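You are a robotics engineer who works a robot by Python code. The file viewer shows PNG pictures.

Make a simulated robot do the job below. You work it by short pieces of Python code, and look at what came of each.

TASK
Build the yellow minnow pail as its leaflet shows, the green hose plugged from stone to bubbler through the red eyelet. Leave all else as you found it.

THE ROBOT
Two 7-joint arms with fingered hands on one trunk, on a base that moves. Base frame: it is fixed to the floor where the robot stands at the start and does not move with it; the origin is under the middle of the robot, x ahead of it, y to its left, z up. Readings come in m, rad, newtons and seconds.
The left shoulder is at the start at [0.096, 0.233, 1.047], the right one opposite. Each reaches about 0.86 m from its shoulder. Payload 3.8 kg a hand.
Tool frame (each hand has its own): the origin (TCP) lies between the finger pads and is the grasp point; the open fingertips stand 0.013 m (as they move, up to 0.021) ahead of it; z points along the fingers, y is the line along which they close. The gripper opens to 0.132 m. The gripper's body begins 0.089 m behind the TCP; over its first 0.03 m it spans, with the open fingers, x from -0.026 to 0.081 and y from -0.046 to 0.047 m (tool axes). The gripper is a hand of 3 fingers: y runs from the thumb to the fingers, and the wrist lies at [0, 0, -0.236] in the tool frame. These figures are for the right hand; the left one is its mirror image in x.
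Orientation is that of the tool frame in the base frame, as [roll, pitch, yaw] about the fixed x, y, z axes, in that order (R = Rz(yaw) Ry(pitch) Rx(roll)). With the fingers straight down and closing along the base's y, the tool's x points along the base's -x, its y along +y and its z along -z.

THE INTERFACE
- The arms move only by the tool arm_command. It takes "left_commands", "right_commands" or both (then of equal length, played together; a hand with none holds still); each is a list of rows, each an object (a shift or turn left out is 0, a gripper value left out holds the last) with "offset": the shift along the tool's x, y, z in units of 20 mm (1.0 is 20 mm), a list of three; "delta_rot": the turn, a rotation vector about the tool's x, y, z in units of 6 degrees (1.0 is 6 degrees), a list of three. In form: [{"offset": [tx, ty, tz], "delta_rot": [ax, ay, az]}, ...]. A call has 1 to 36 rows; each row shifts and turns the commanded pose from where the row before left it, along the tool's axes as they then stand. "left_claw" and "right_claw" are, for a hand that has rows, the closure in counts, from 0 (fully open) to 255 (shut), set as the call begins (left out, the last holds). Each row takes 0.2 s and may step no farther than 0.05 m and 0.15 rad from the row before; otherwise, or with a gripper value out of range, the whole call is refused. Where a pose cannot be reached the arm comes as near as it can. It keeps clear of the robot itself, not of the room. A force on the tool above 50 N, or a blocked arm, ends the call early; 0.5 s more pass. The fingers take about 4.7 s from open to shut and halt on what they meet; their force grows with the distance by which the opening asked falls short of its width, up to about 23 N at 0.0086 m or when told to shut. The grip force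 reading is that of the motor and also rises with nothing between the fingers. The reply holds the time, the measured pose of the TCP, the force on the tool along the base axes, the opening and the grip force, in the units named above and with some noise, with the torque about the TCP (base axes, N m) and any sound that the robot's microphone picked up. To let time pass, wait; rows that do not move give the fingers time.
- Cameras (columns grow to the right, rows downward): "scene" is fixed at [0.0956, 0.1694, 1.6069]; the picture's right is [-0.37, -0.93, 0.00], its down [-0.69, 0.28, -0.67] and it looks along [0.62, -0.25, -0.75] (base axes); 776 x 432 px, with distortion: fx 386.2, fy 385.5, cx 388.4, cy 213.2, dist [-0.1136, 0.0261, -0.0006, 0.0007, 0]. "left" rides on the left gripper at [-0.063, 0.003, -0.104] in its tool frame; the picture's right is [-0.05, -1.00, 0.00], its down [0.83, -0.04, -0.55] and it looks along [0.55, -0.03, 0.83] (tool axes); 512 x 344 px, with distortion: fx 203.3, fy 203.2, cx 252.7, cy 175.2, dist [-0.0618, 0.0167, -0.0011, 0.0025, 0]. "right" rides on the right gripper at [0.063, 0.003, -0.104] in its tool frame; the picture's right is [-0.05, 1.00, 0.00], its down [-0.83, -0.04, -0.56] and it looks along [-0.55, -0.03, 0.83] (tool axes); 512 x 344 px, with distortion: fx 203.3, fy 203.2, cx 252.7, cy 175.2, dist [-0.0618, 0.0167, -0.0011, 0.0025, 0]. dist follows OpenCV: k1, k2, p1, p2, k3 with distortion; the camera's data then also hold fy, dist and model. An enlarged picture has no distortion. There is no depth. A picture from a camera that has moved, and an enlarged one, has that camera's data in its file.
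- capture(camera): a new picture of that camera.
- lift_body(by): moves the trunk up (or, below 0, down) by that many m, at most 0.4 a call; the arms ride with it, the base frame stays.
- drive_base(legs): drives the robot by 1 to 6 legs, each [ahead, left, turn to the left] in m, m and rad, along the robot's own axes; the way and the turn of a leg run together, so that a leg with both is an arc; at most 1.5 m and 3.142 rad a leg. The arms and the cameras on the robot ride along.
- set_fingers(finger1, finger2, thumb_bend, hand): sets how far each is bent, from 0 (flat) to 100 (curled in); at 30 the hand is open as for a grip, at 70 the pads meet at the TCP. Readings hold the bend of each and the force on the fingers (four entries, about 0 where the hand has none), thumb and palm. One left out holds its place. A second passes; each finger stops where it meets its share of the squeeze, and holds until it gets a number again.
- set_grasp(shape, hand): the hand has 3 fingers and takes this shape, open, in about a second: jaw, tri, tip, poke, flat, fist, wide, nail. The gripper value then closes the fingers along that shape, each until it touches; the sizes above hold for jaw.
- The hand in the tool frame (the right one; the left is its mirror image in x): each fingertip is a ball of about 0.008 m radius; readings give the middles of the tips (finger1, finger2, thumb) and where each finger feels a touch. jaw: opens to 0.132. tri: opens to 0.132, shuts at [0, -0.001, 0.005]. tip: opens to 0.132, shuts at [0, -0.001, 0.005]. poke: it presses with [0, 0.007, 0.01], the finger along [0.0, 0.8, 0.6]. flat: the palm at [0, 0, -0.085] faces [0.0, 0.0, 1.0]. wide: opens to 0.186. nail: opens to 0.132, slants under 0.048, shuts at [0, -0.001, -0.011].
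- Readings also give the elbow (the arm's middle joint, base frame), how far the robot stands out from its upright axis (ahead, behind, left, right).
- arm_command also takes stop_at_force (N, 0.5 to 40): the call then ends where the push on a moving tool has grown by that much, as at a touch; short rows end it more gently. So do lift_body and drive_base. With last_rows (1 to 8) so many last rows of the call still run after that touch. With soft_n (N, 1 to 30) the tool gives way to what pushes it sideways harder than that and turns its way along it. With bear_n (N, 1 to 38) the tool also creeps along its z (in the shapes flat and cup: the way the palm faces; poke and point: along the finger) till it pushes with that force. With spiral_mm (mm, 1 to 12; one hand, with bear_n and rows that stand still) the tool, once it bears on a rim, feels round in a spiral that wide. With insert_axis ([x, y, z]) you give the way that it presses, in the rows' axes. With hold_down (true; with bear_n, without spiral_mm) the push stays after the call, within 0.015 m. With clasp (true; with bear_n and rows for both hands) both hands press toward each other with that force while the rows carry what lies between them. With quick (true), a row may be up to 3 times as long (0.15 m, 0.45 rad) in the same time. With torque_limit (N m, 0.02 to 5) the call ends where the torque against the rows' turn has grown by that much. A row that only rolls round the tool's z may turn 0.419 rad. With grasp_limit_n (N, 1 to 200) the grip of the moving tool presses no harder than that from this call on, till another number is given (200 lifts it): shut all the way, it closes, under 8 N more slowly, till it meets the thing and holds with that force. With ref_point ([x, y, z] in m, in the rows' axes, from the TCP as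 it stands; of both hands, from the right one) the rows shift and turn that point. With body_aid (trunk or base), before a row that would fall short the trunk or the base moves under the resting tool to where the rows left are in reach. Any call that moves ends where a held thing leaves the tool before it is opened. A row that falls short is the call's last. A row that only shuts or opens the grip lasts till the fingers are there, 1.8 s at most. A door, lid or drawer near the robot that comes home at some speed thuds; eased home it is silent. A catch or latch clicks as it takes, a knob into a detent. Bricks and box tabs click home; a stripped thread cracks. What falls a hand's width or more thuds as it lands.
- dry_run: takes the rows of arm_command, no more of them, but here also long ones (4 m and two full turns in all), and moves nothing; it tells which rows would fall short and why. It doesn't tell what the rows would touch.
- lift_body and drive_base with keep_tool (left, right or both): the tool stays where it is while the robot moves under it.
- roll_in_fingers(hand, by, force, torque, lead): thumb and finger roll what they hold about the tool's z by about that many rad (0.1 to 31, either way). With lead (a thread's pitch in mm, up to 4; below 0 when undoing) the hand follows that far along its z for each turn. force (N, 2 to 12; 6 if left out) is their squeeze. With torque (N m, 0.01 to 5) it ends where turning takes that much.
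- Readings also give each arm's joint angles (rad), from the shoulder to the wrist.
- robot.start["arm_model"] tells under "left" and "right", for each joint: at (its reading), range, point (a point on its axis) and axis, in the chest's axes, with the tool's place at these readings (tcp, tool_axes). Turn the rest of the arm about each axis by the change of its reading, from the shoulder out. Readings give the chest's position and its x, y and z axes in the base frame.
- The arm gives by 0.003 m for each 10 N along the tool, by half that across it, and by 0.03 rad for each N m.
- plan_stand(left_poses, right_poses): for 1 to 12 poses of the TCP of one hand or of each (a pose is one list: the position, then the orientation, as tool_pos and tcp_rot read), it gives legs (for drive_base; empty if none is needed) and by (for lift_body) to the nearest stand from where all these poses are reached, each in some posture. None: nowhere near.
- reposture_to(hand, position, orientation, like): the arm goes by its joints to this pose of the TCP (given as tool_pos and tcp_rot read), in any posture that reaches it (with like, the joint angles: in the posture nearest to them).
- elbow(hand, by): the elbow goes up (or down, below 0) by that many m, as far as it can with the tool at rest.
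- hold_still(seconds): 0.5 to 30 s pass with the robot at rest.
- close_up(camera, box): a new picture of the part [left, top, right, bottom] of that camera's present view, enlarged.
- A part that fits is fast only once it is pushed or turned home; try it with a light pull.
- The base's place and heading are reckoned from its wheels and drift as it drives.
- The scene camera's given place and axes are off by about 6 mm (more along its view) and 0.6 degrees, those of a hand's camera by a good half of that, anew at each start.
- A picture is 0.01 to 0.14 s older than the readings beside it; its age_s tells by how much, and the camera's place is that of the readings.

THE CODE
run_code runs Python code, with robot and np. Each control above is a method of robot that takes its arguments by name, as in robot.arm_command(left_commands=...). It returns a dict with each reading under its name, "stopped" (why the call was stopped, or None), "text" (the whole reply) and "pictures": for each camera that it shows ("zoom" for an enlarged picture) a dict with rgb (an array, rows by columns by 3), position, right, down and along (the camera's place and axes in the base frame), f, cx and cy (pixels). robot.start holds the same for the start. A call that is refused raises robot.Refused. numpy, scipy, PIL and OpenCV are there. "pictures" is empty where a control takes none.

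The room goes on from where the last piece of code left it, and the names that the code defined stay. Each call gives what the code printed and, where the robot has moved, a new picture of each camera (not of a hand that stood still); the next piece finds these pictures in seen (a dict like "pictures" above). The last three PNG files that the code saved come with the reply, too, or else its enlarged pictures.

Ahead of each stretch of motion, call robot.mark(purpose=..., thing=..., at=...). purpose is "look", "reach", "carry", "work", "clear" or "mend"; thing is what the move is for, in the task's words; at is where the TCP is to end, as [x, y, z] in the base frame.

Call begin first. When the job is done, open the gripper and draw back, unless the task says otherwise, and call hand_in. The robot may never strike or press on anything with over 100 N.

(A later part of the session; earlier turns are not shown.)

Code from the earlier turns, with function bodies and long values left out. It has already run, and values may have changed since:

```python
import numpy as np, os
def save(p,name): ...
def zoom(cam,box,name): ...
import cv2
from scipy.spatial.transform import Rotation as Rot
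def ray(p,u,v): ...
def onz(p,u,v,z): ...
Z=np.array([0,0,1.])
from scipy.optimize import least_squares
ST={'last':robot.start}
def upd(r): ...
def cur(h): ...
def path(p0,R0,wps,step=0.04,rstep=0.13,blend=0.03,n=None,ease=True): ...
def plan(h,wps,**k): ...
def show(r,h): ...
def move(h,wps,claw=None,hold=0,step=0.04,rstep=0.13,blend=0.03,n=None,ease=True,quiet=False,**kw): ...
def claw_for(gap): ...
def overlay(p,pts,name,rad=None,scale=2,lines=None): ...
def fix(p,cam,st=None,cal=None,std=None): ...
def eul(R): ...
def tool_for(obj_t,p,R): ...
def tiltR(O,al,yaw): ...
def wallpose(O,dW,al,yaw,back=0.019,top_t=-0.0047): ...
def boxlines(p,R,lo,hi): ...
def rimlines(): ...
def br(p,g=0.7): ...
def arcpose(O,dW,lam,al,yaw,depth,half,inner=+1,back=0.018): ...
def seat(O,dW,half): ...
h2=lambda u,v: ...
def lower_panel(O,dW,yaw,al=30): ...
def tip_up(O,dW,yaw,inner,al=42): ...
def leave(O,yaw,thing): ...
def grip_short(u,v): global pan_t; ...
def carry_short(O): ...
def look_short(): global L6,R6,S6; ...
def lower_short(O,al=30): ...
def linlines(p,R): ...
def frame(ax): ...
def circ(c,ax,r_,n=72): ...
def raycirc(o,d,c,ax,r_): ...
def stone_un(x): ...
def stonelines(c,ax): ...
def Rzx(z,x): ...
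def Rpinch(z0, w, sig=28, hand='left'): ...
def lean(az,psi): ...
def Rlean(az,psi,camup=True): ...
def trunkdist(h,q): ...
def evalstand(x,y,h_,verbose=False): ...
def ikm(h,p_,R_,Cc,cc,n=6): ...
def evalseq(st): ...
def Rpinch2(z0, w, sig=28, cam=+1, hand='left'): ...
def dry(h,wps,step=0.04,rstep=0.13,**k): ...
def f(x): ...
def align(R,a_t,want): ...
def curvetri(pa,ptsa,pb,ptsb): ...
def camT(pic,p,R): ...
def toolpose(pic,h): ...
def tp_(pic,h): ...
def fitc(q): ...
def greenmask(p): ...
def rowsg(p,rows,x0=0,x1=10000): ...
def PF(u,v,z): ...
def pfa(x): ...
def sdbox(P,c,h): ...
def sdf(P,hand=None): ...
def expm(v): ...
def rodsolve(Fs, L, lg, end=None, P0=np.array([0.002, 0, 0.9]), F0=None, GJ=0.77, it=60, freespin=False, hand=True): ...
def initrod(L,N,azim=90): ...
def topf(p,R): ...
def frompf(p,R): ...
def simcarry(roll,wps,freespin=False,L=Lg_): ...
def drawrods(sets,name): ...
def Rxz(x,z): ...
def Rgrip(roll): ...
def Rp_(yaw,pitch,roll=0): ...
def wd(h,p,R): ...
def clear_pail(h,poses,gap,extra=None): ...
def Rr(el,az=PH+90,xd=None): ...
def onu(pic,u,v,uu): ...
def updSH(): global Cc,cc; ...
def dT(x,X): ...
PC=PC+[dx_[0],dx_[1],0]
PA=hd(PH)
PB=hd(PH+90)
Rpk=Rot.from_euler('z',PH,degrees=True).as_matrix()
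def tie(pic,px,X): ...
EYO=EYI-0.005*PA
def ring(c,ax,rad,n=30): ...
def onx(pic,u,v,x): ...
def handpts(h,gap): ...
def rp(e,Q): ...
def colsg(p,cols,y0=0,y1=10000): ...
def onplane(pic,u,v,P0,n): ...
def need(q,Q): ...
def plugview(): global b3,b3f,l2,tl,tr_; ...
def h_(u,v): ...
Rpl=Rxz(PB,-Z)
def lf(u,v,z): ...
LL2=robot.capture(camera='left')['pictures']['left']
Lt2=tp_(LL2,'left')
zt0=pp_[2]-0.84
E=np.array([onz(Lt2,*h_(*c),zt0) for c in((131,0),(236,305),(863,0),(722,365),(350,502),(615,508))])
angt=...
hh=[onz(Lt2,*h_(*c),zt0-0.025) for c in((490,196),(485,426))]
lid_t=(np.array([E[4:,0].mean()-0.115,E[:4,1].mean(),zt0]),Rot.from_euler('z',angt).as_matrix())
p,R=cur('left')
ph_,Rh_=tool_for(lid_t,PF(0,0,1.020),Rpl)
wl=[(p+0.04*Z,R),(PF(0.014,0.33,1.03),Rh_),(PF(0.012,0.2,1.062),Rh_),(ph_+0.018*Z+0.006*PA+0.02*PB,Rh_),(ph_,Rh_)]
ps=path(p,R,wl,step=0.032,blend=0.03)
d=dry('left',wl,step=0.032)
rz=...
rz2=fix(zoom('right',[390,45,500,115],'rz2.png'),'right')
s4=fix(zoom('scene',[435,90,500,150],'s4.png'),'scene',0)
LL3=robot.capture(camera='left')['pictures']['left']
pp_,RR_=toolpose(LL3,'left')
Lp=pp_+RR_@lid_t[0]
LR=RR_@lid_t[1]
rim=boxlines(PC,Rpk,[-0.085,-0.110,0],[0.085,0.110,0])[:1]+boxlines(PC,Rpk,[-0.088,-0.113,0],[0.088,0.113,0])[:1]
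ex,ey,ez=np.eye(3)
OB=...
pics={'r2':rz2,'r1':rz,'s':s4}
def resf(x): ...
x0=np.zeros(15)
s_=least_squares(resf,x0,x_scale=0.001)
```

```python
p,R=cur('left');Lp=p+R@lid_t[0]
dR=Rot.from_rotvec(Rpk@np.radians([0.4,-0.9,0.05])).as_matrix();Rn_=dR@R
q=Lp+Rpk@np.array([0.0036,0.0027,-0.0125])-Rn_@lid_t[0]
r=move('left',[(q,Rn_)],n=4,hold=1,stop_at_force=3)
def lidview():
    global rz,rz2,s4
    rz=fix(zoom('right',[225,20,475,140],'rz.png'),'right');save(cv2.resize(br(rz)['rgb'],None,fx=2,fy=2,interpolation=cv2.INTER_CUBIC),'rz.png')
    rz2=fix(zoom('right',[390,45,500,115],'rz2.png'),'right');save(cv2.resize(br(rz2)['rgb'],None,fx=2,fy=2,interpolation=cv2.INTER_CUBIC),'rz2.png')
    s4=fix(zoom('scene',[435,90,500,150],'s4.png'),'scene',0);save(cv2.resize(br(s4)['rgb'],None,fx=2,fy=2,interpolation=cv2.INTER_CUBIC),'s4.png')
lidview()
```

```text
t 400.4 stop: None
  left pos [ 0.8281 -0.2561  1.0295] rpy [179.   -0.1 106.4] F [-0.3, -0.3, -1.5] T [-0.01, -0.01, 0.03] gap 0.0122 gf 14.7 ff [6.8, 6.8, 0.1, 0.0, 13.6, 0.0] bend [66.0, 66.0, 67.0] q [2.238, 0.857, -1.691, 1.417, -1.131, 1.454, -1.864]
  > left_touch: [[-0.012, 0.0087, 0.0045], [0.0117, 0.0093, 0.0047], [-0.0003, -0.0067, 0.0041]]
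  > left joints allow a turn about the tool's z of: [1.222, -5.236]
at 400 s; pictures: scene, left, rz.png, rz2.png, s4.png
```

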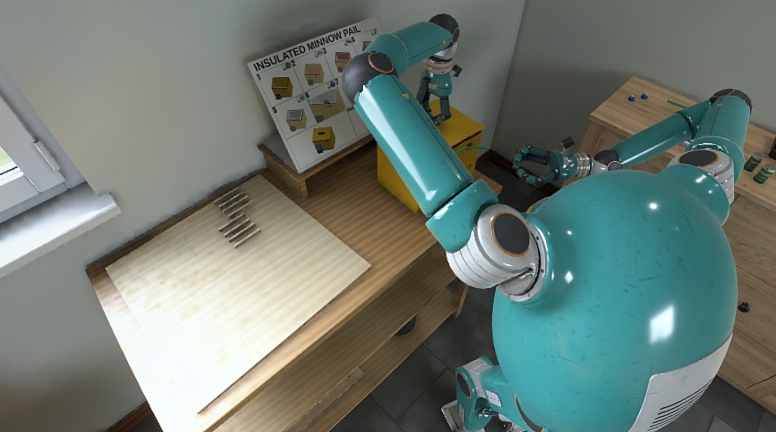

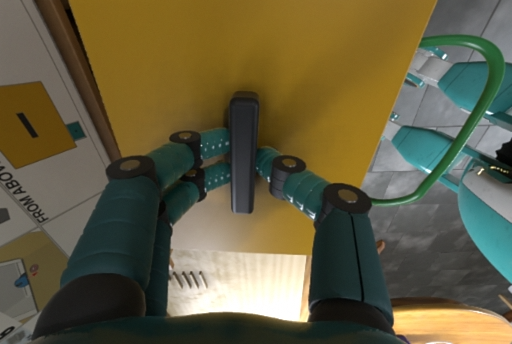

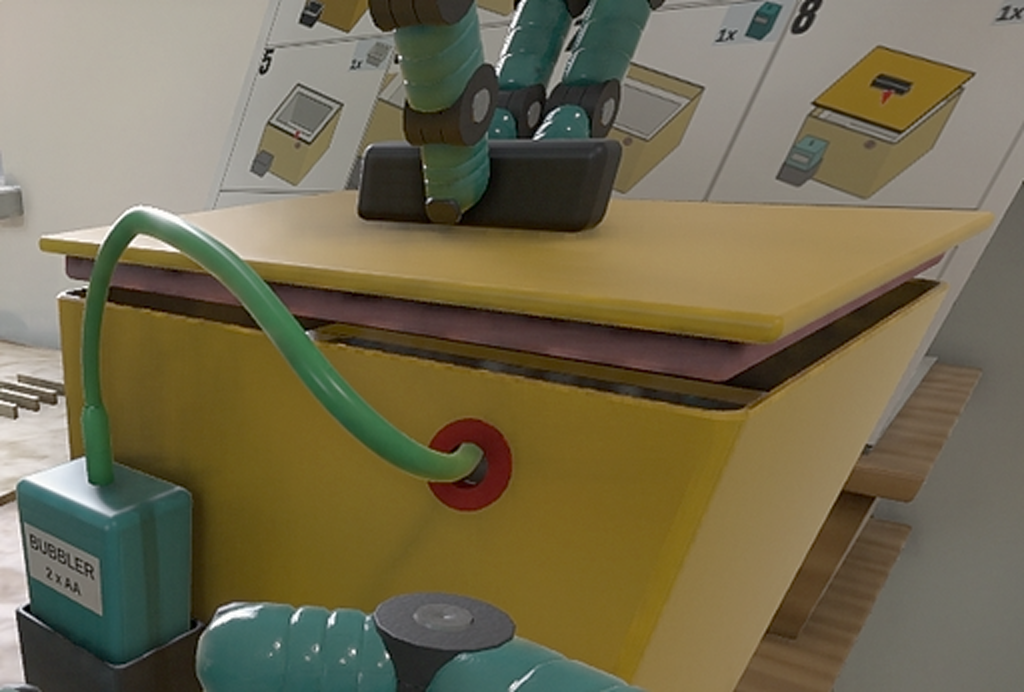

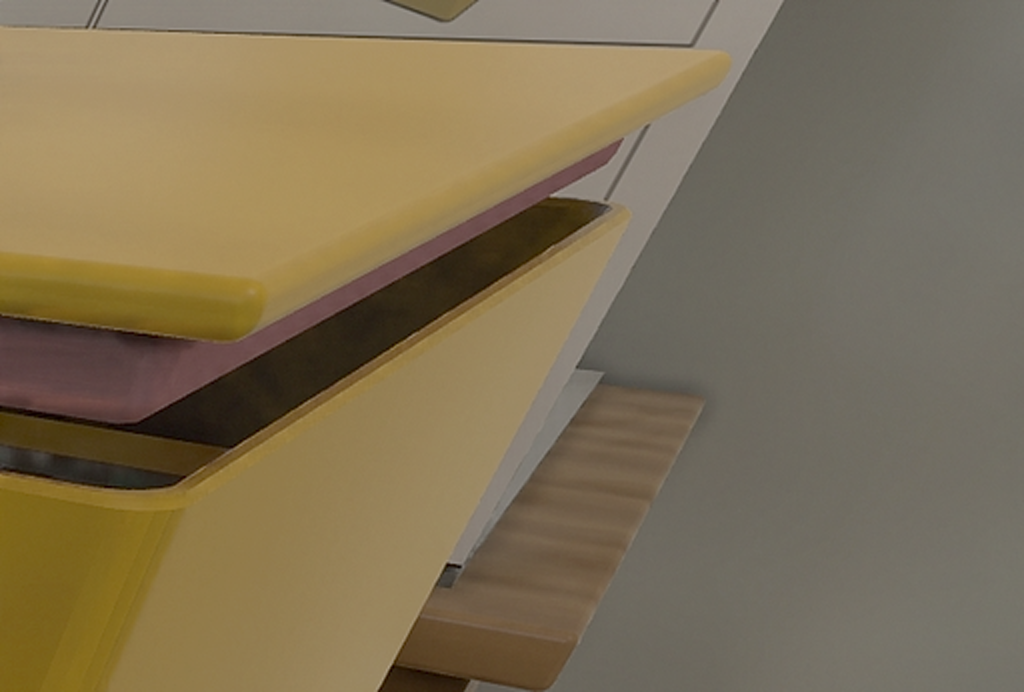

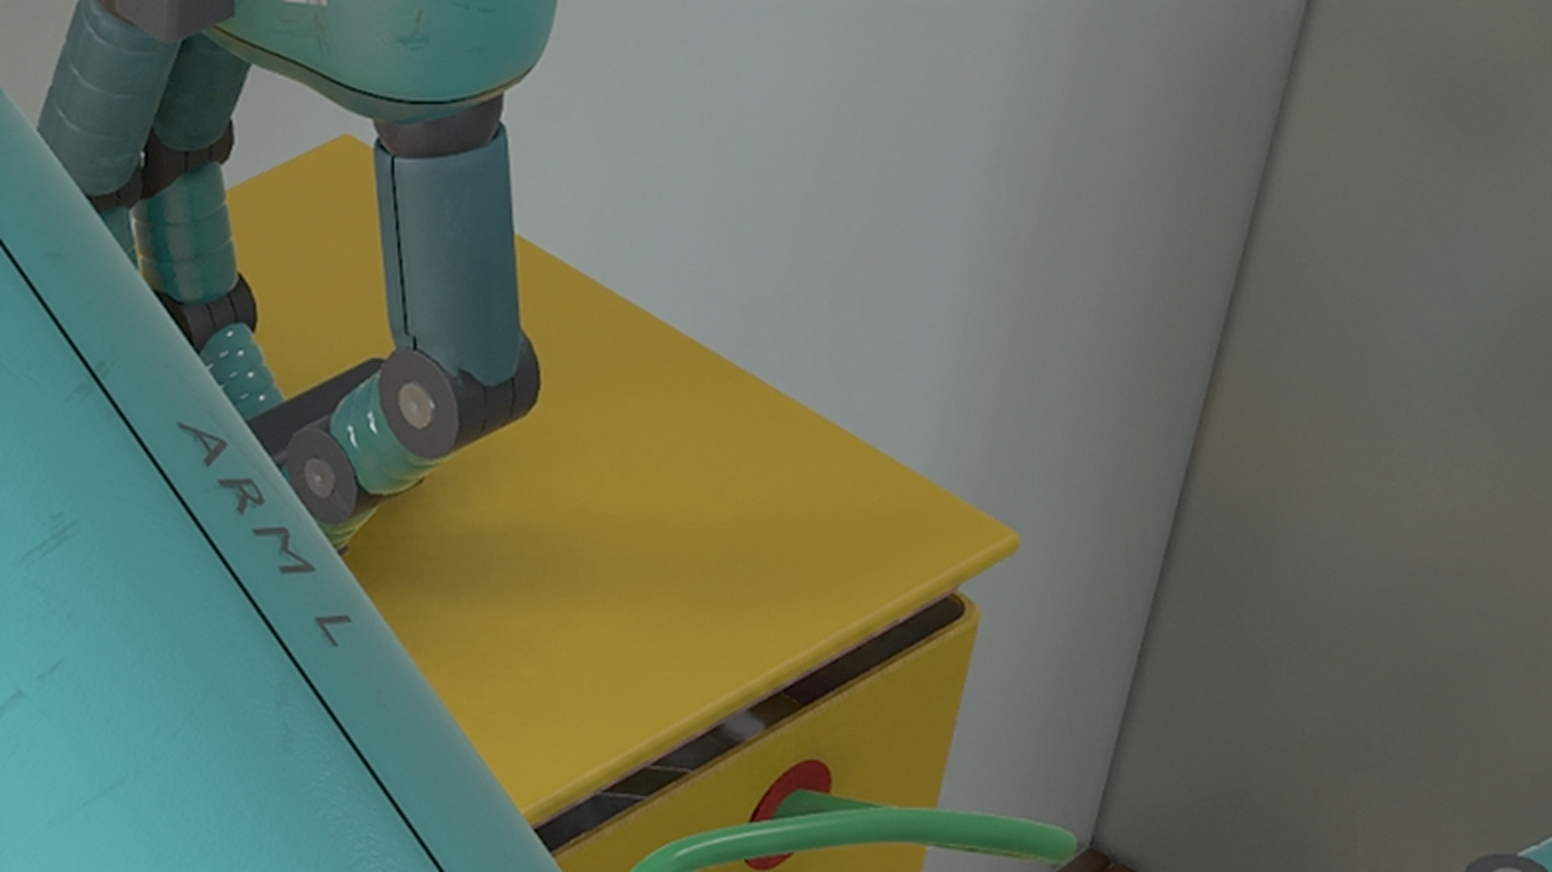

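```python
OBp=[o for o in OB if o[1]=='p']
OBp[0]=('r2','p',(-0.085,0,0),ey,[(20,473),(140,489)]);OBp[1]=('r2','p',(0,-0.110,0),ex,[(240,446),(560,240)]);OBp[2]=('r2','p',(0.0875,0,0),ey,[(570,198)])
OB=OBp+[('r2','l',(-0.0885,0,-0.004),ey,[(20,316),(210,341)]),('r2','l',(0,-0.1143,-0.0037),ex,[(280,320),(700,96)]),
    ('r1','l',(-0.090,0.114,-0.002),ez,[(39,245)]),('r2','l',(0.089,0,0),ey,[(20,29),(700,49)]),('r2','l',(0.0885,-0.1145,-0.002),ez,[(730,70)]),('r1','l',(0,0.114,0),ex,[(80,230),(300,197)]),
    ('s','l',(0,-0.1143,-0.0004),ex,[(520,235),(1000,524)]),('s','l',(0.0897,0,-0.0004),ey,[(235,188),(335,139)]),('s','l',(-0.0897,0,-0.0036),ey,[(540,823),(1005,559)])]
pics={'r2':rz2,'r1':rz,'s':s4}
s_=least_squares(resf,x0,x_scale=0.001);print(s_.x[:3]*1000,np.degrees(s_.x[3:6]),s_.x[6:9]*1000,np.degrees(s_.x[9:12]),s_.x[12:]*1000);print(s_.fun.round(1))
x=s_.x;RL=Rot.from_rotvec(x[3:6]).as_matrix()
for px in((20,410),(110,423),(160,410),(600,168)):
    o,d=ray(rz2,*h_(*px));o=RL.T@(Rpk.T@(o-PC)+x[6:9]-x[:3]);d=RL.T@Rot.from_rotvec(x[9:12]).apply(Rpk.T@d)
    print([((o+d*(z-o[2])/d[2])*1000).round(1) for z in(-0.013,-0.014)])
```

```text
[-0.3517  0.7869 17.7617] [-0.0593  0.2877 -0.273 ] [-3.5511  4.7847  0.4112] [-0.2555  0.2508 -0.4505] [ 0.3202  0.6009 -0.2127]
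[-0.2 -1.7 -1.3 -0.9  0.1  1.6  0.  -0.1 -0.3  0.3  0.6 -0.1 -0.4  0.9  1.   0.4  0.2  0.2  0.7 -1.3 -0.4  0.7 -0.2 -0.4  0.1  1.1  0.   0.1 -1.7 -1.2  1.6
  0.1 -0.6  0.5 -1.   0.5  1.  -0.4 -0.1  0.3 -0.2]
[array([-83.7, -98. , -13. ]), array([-79.6, -96.8, -14. ])]
[array([ -83.2, -105.4,  -13. ]), array([ -79.1, -104.4,  -14. ])]
[array([ -76.1, -107.1,  -13. ]), array([ -71.8, -106.1,  -14. ])]
[array([  83.6, -107.4,  -13. ]), array([  91.1, -106.4,  -14. ])]
at 400 s; pictures: none, as the robot has not moved
```

```python
p,R=cur('left');pz0=p.copy()
Rn_=Rot.from_rotvec(Rpk@np.radians([0.05,-0.25,0.2])).as_matrix()@R
q1=p+Rpk@np.array([0.0003,-0.0006,-0.003])
r=move('left',[(q1,Rn_),(q1-0.017*Z,Rn_)],step=0.0025,blend=0.0005,stop_at_force=5,hold=2)
print(Rpk.T@(cur('left')[0]-pz0))
lidview()
```

```text
t 402.9 stop: stopped in row 10 (left hand): the force on the tool changed by as much as was asked; the commanded pose now lies on the row's line, as far along as the tool got
  left pos [ 0.8283 -0.2562  1.0173] rpy [179.   -0.1 106.4] F [0.8, 0.3, 1.3] T [0.05, -0.04, 0.01] gap 0.0124 gf 15.4 ff [7.4, 7.6, 0.0, 0.0, 14.8, 0.1] bend [66.0, 66.0, 67.0] q [2.217, 0.853, -1.693, 1.431, -1.147, 1.431, -1.854]
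  > left_touch: [[-0.0116, 0.0087, 0.0052], [0.0106, 0.0086, 0.0042], [-0.0007, -0.0075, 0.0046]]
  > left joints allow a turn about the tool's z of: [1.222, -5.236]
  > stopped in row 10 (left hand): the force on the tool changed by as much as was asked; the commanded pose now lies on the row's line, as far along as the tool got
[ 0.0002 -0.0002 -0.0122]
at 403 s; pictures: scene, left, rz.png, rz2.png, s4.png
```

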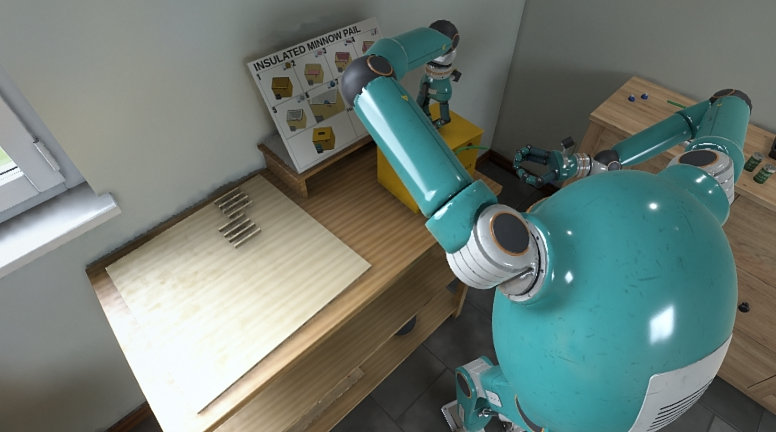

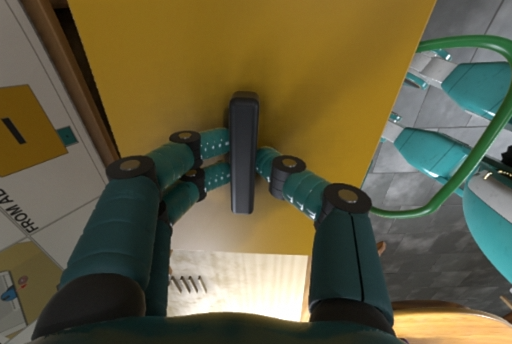

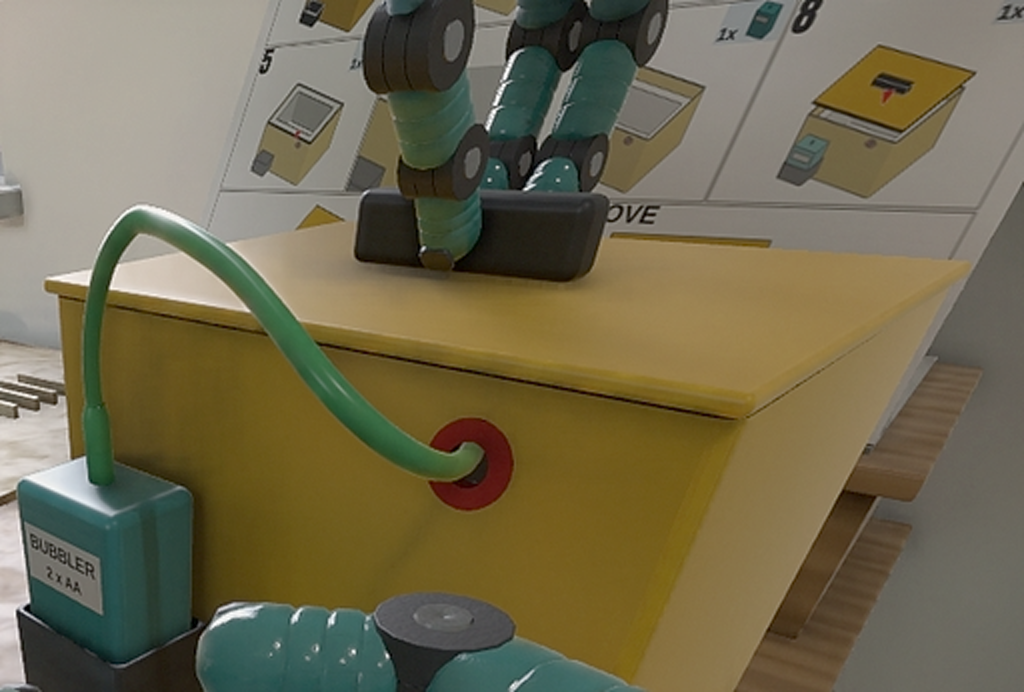

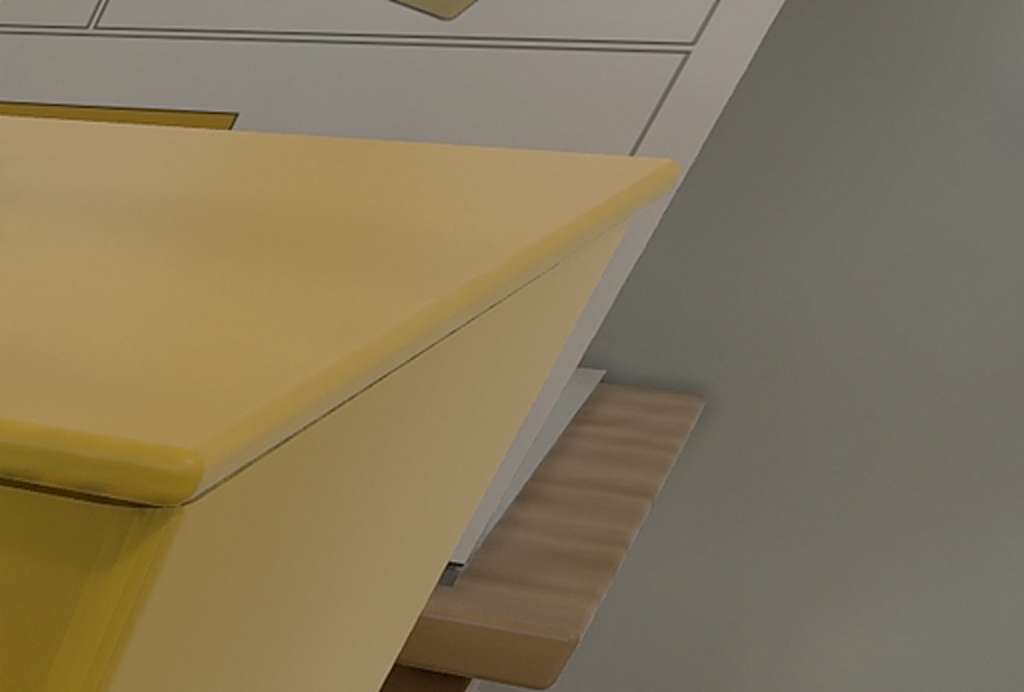

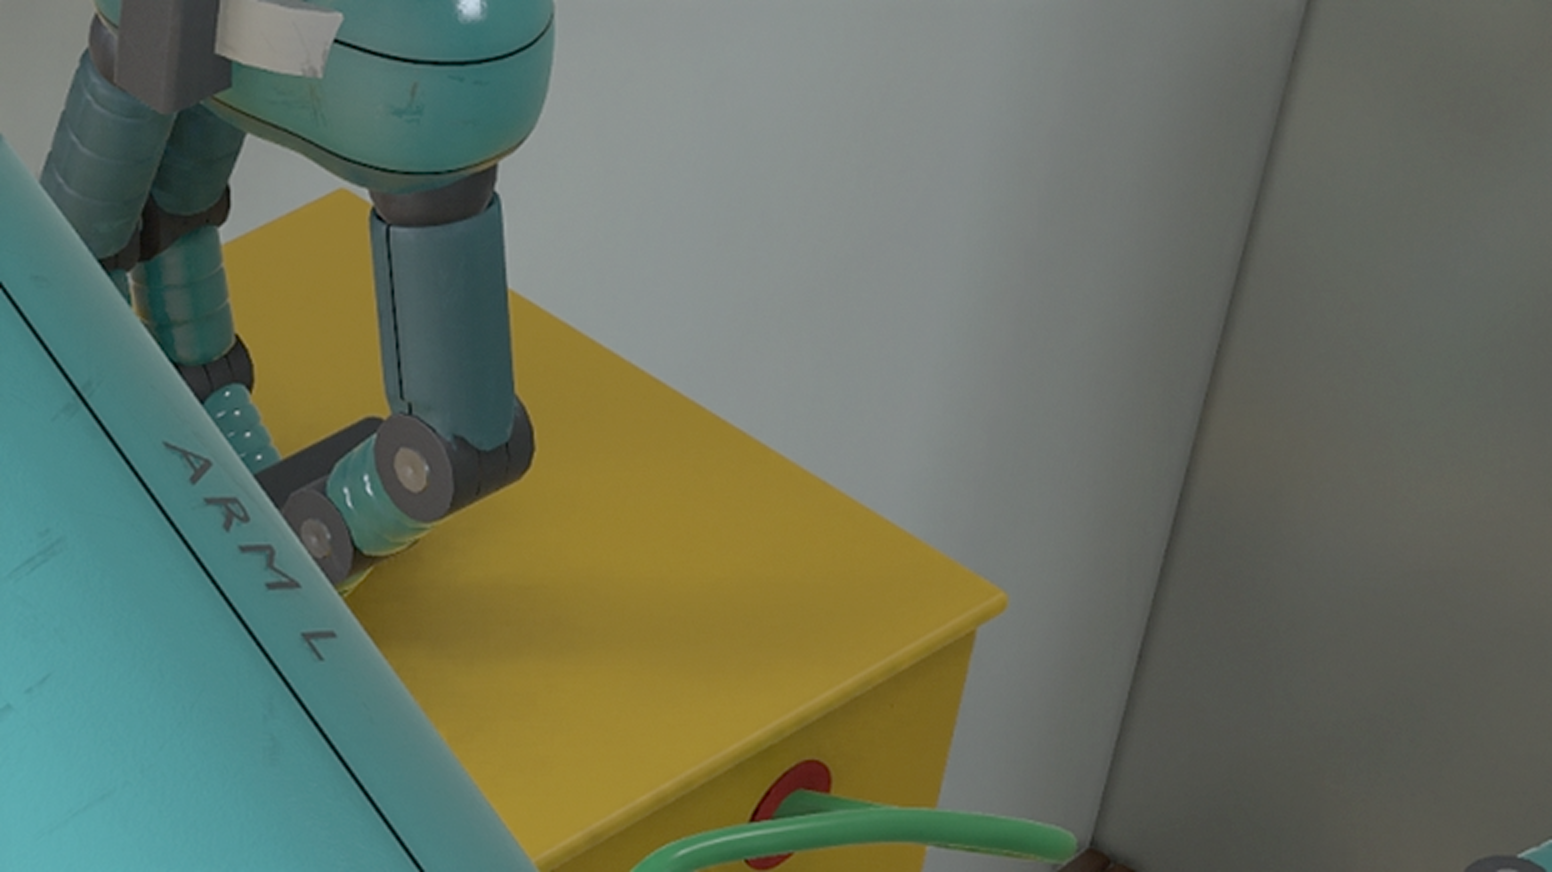

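```python
p,R=cur('left')
robot.mark(purpose='work',thing='lid',at=[float(x) for x in p-0.001*Z])
r=move('left',[(p-0.0035*Z,R)],n=2,ease=False,hold=2,stop_at_force=16)
print(Rpk.T@(cur('left')[0]-pz0),r.get('left_mean force'))
rz=fix(zoom('right',[225,20,475,140],'rz.png'),'right');save(cv2.resize(br(rz)['rgb'],None,fx=2,fy=2,interpolation=cv2.INTER_CUBIC),'rz.png')
```

```text
t 403.9 stop: None
  left pos [ 0.8287 -0.2564  1.0168] rpy [178.9  -0.1 106.4] F [-0.6, 0.3, 6.3] T [0.06, -0.04, -0.01] gap 0.0125 gf 15.2 ff [7.4, 9.0, 0.0, 0.0, 15.7, 0.1] bend [66.0, 67.0, 67.0] q [2.215, 0.853, -1.693, 1.429, -1.15, 1.429, -1.854]
  > left_touch: [[-0.0118, 0.0091, 0.0048], [0.0113, 0.0087, 0.0052], [-0.0006, -0.0071, 0.004]]
  > left joints allow a turn about the tool's z of: [1.222, -5.236]
[ 0.0005 -0.0005 -0.0127] [0.3, 0.9, 6.49]
at 404 s; pictures: scene, rz.png
```

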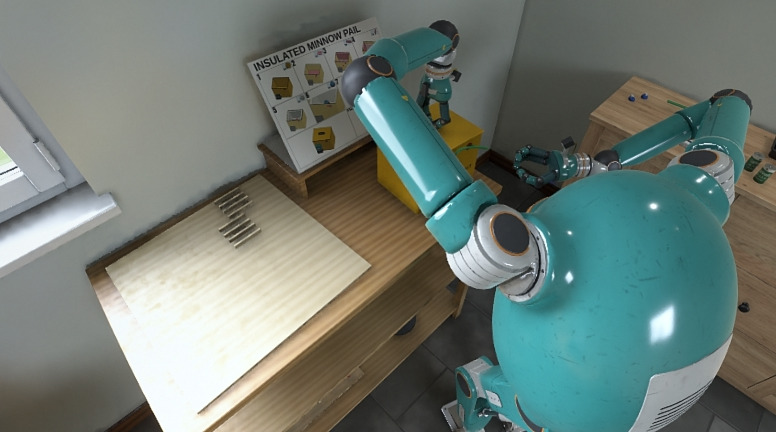

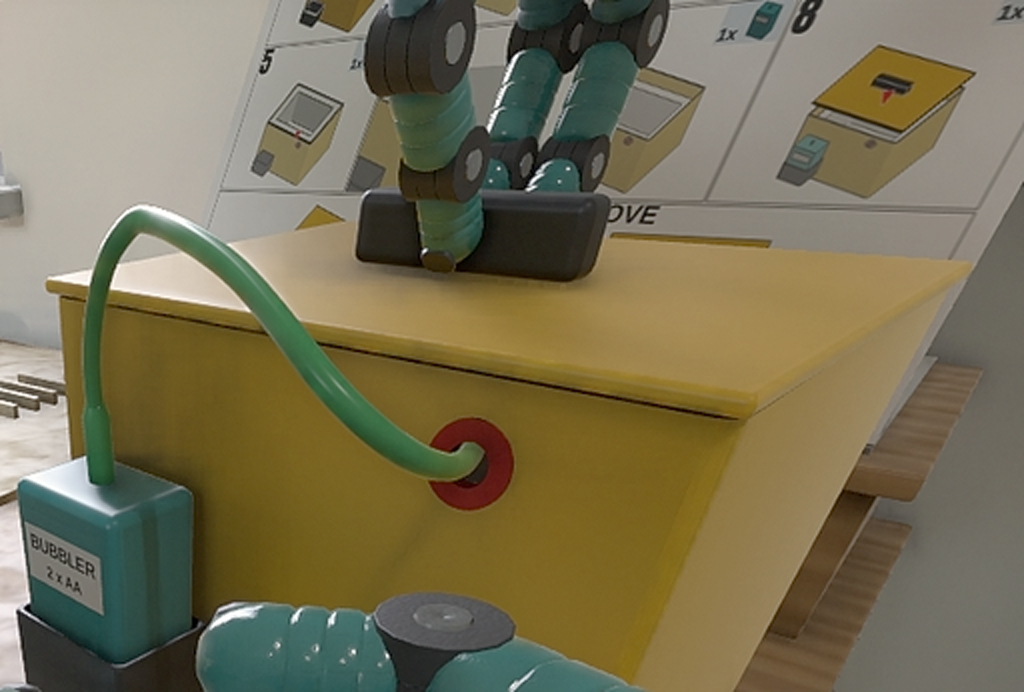

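```python
p,R=cur('left')
fin=PF(-0.05,0.28,1.10)
robot.mark(purpose='clear',thing='lid',at=[float(x) for x in fin])
r=move('left',[(p+0.0035*Z,R)],n=1,claw=claw_for(0.04),hold=2)
if ST['last']['left_finger_gap']>0.024:
    p,R=cur('left');wl=[(p+0.07*Z,R),(fin,Rpk@Rp_(100,15,0))]
    d=dry('left',wl,step=0.03)
    if 'every row' in d['text']:
        rows=plan('left',wl,step=0.025)
        r=upd(robot.arm_command(left_commands=rows,right_commands=[{'offset':[0,0,0]}]*len(rows),left_claw=0,right_claw=0));show(r,'both')
rz=fix(zoom('right',[215,20,475,190],'rz.png'),'right');save(cv2.resize(br(rz)['rgb'],None,fx=2,fy=2,interpolation=cv2.INTER_CUBIC),'rz.png')
s2=zoom('scene',[240,10,520,225],'s2.png');save(cv2.resize(br(s2)['rgb'],None,fx=2,fy=2,interpolation=cv2.INTER_CUBIC),'s2.png')
save(robot.start['pictures']['scene'],'start.png')
```

```text
t 404.9 stop: None
  left pos [ 0.8288 -0.2562  1.0173] rpy [179.   -0.1 106.4] F [-0.1, -1.2, 0.4] T [0.01, 0.01, 0.03] gap 0.0366 gf 0.0 ff [0.0, 0.0, 0.1, 0.0, 0.1, 0.0] bend [59.0, 59.0, 59.0] q [2.215, 0.852, -1.691, 1.428, -1.148, 1.433, -1.855]
  > left joints allow a turn about the tool's z of: [1.222, -5.236]
every row is in reach
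left fingertips at the last pose, as now bent (base frame): [[0.726, -0.004, 1.098], [0.715, 0.017, 1.092], [0.673, -0.017, 1.096]]
t 408.6 stop: None
  left pos [ 0.6973 -0.0039  1.099 ] rpy [179.6  15.  116.9] F [-0.2, -0.6, 0.6] T [0.0, 0.02, -0.02] gap 0.1314 gf 0.1 ff [0.1, 0.1, 0.1, 0.1, 0.0, 0.0] bend [30.0, 30.0, 30.0] q [2.279, 1.873, -1.593, 1.988, -1.052, 1.529, -2.023]
  right pos [ 0.6418 -0.3992  0.9777] rpy [177.6 -85.3  69.4] F [-0.2, -0.2, 0.3] T [0.01, -0.02, 0.02] gap 0.1315 gf 0.1 ff [0.1, 0.0, 0.0, 0.0, 0.1, 0.0] bend [30.0, 30.0, 30.0] q [1.405, 1.494, -1.716, 2.463, 1.545, 0.463, 1.127]
  > left joints allow a turn about the tool's z of: [0.873, -4.887]
  > right joints allow a turn about the tool's z of: [1.92, -4.014]
at 409 s; pictures: scene, right, left, rz.png, s2.png, start.png
```

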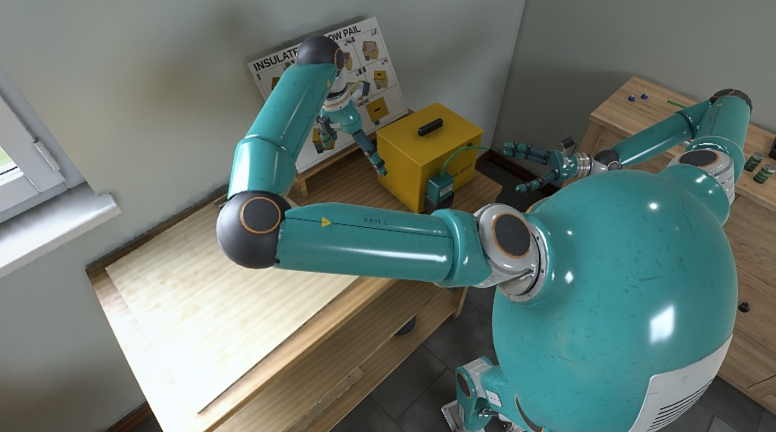

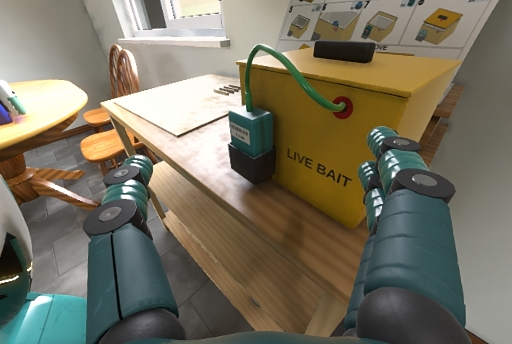

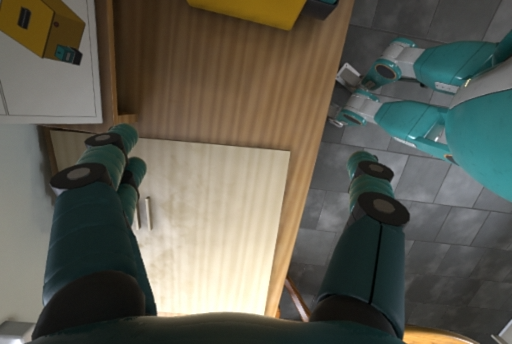

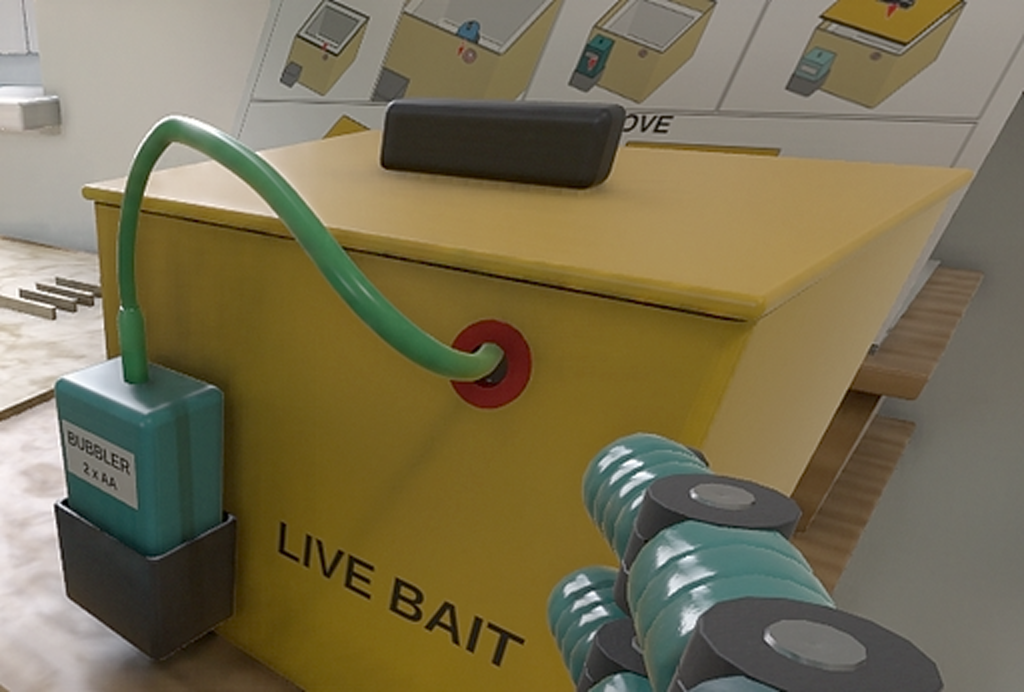

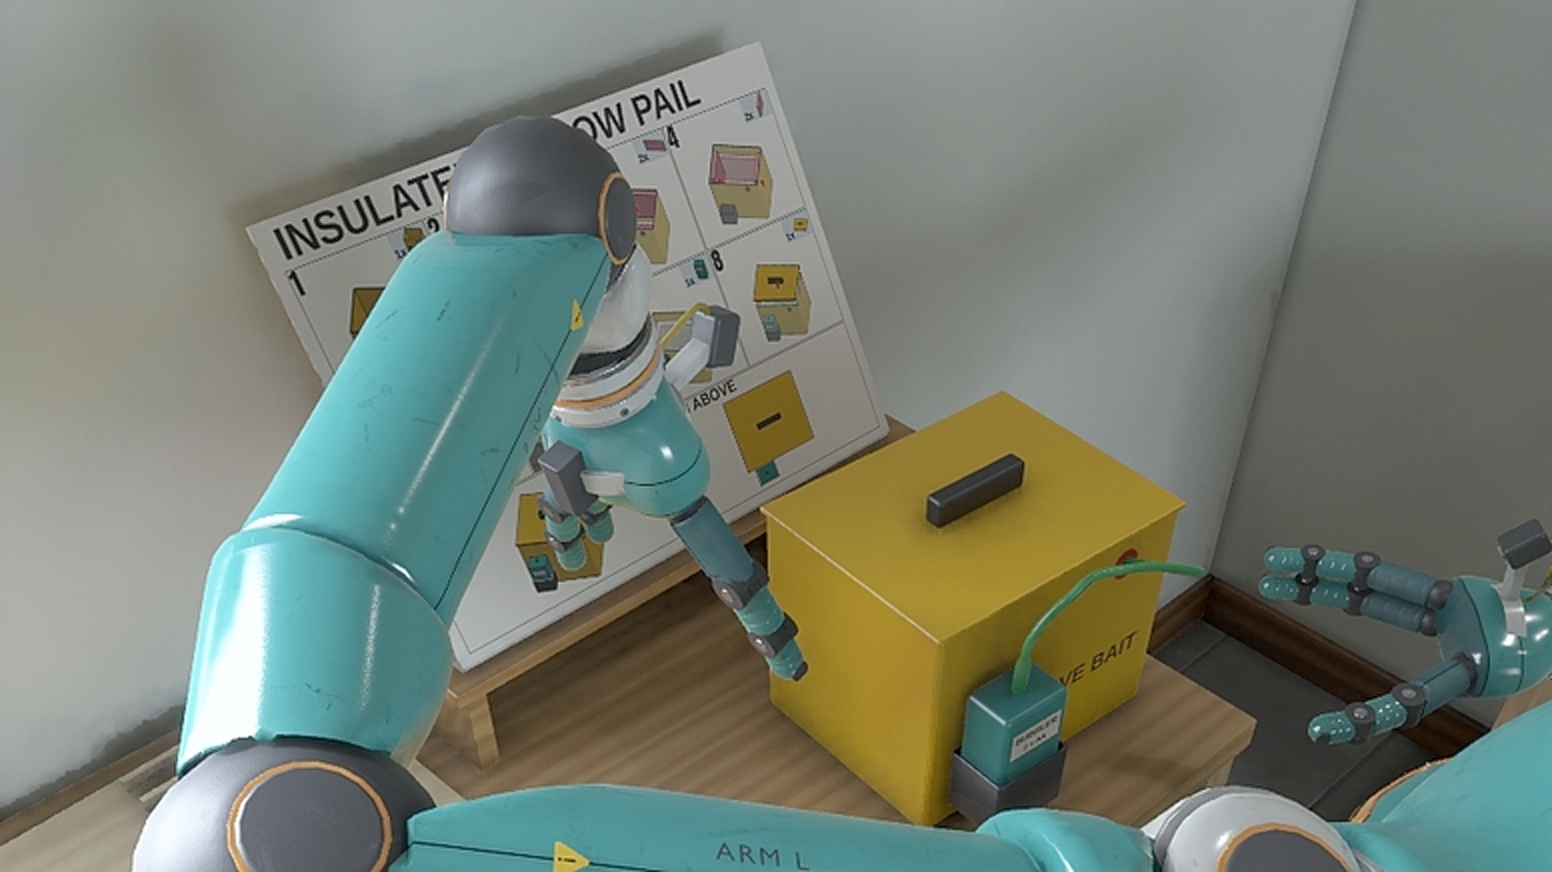

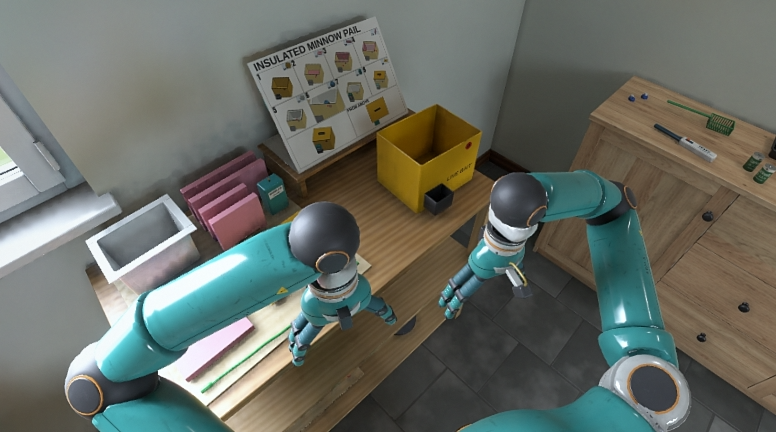

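```python
L_=ST['last'];print(L_['right_elbow'],L_['left_elbow'])
for h in('left','right'):
    p,R=cur(h);print(h,[pfa(p+R@np.array(t)).round(3).tolist() for t in L_[h+'_fingertips']],L_[h+'_finger forces'])
z=zoom('right',[225,80,285,135],'z.png');save(br(z),'z.png')
z=zoom('scene',[580,60,776,200],'z2.png')
```

```text
[0.4774, -0.8633, 1.1528] [0.4203, 0.2026, 1.2585]
left [[0.024, 0.279, 1.098], [0.022, 0.303, 1.091], [-0.123, 0.266, 1.095]] [0.1, 0.1, 0.1, 0.1, 0.0, 0.0]
right [[-0.159, -0.124, 0.989], [-0.16, -0.126, 0.965], [-0.275, -0.03, 0.977]] [0.1, 0.0, 0.0, 0.0, 0.1, 0.0]
at 409 s; pictures: z.png, z2.png
```

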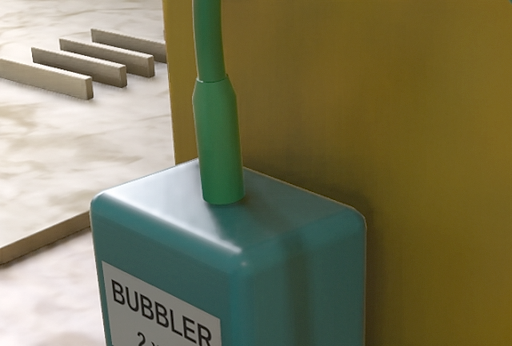

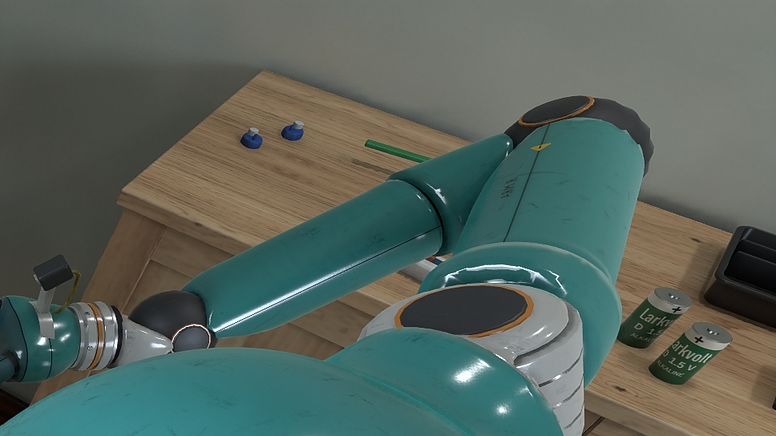

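Request:
hand_in()

```text
Handed in.
```

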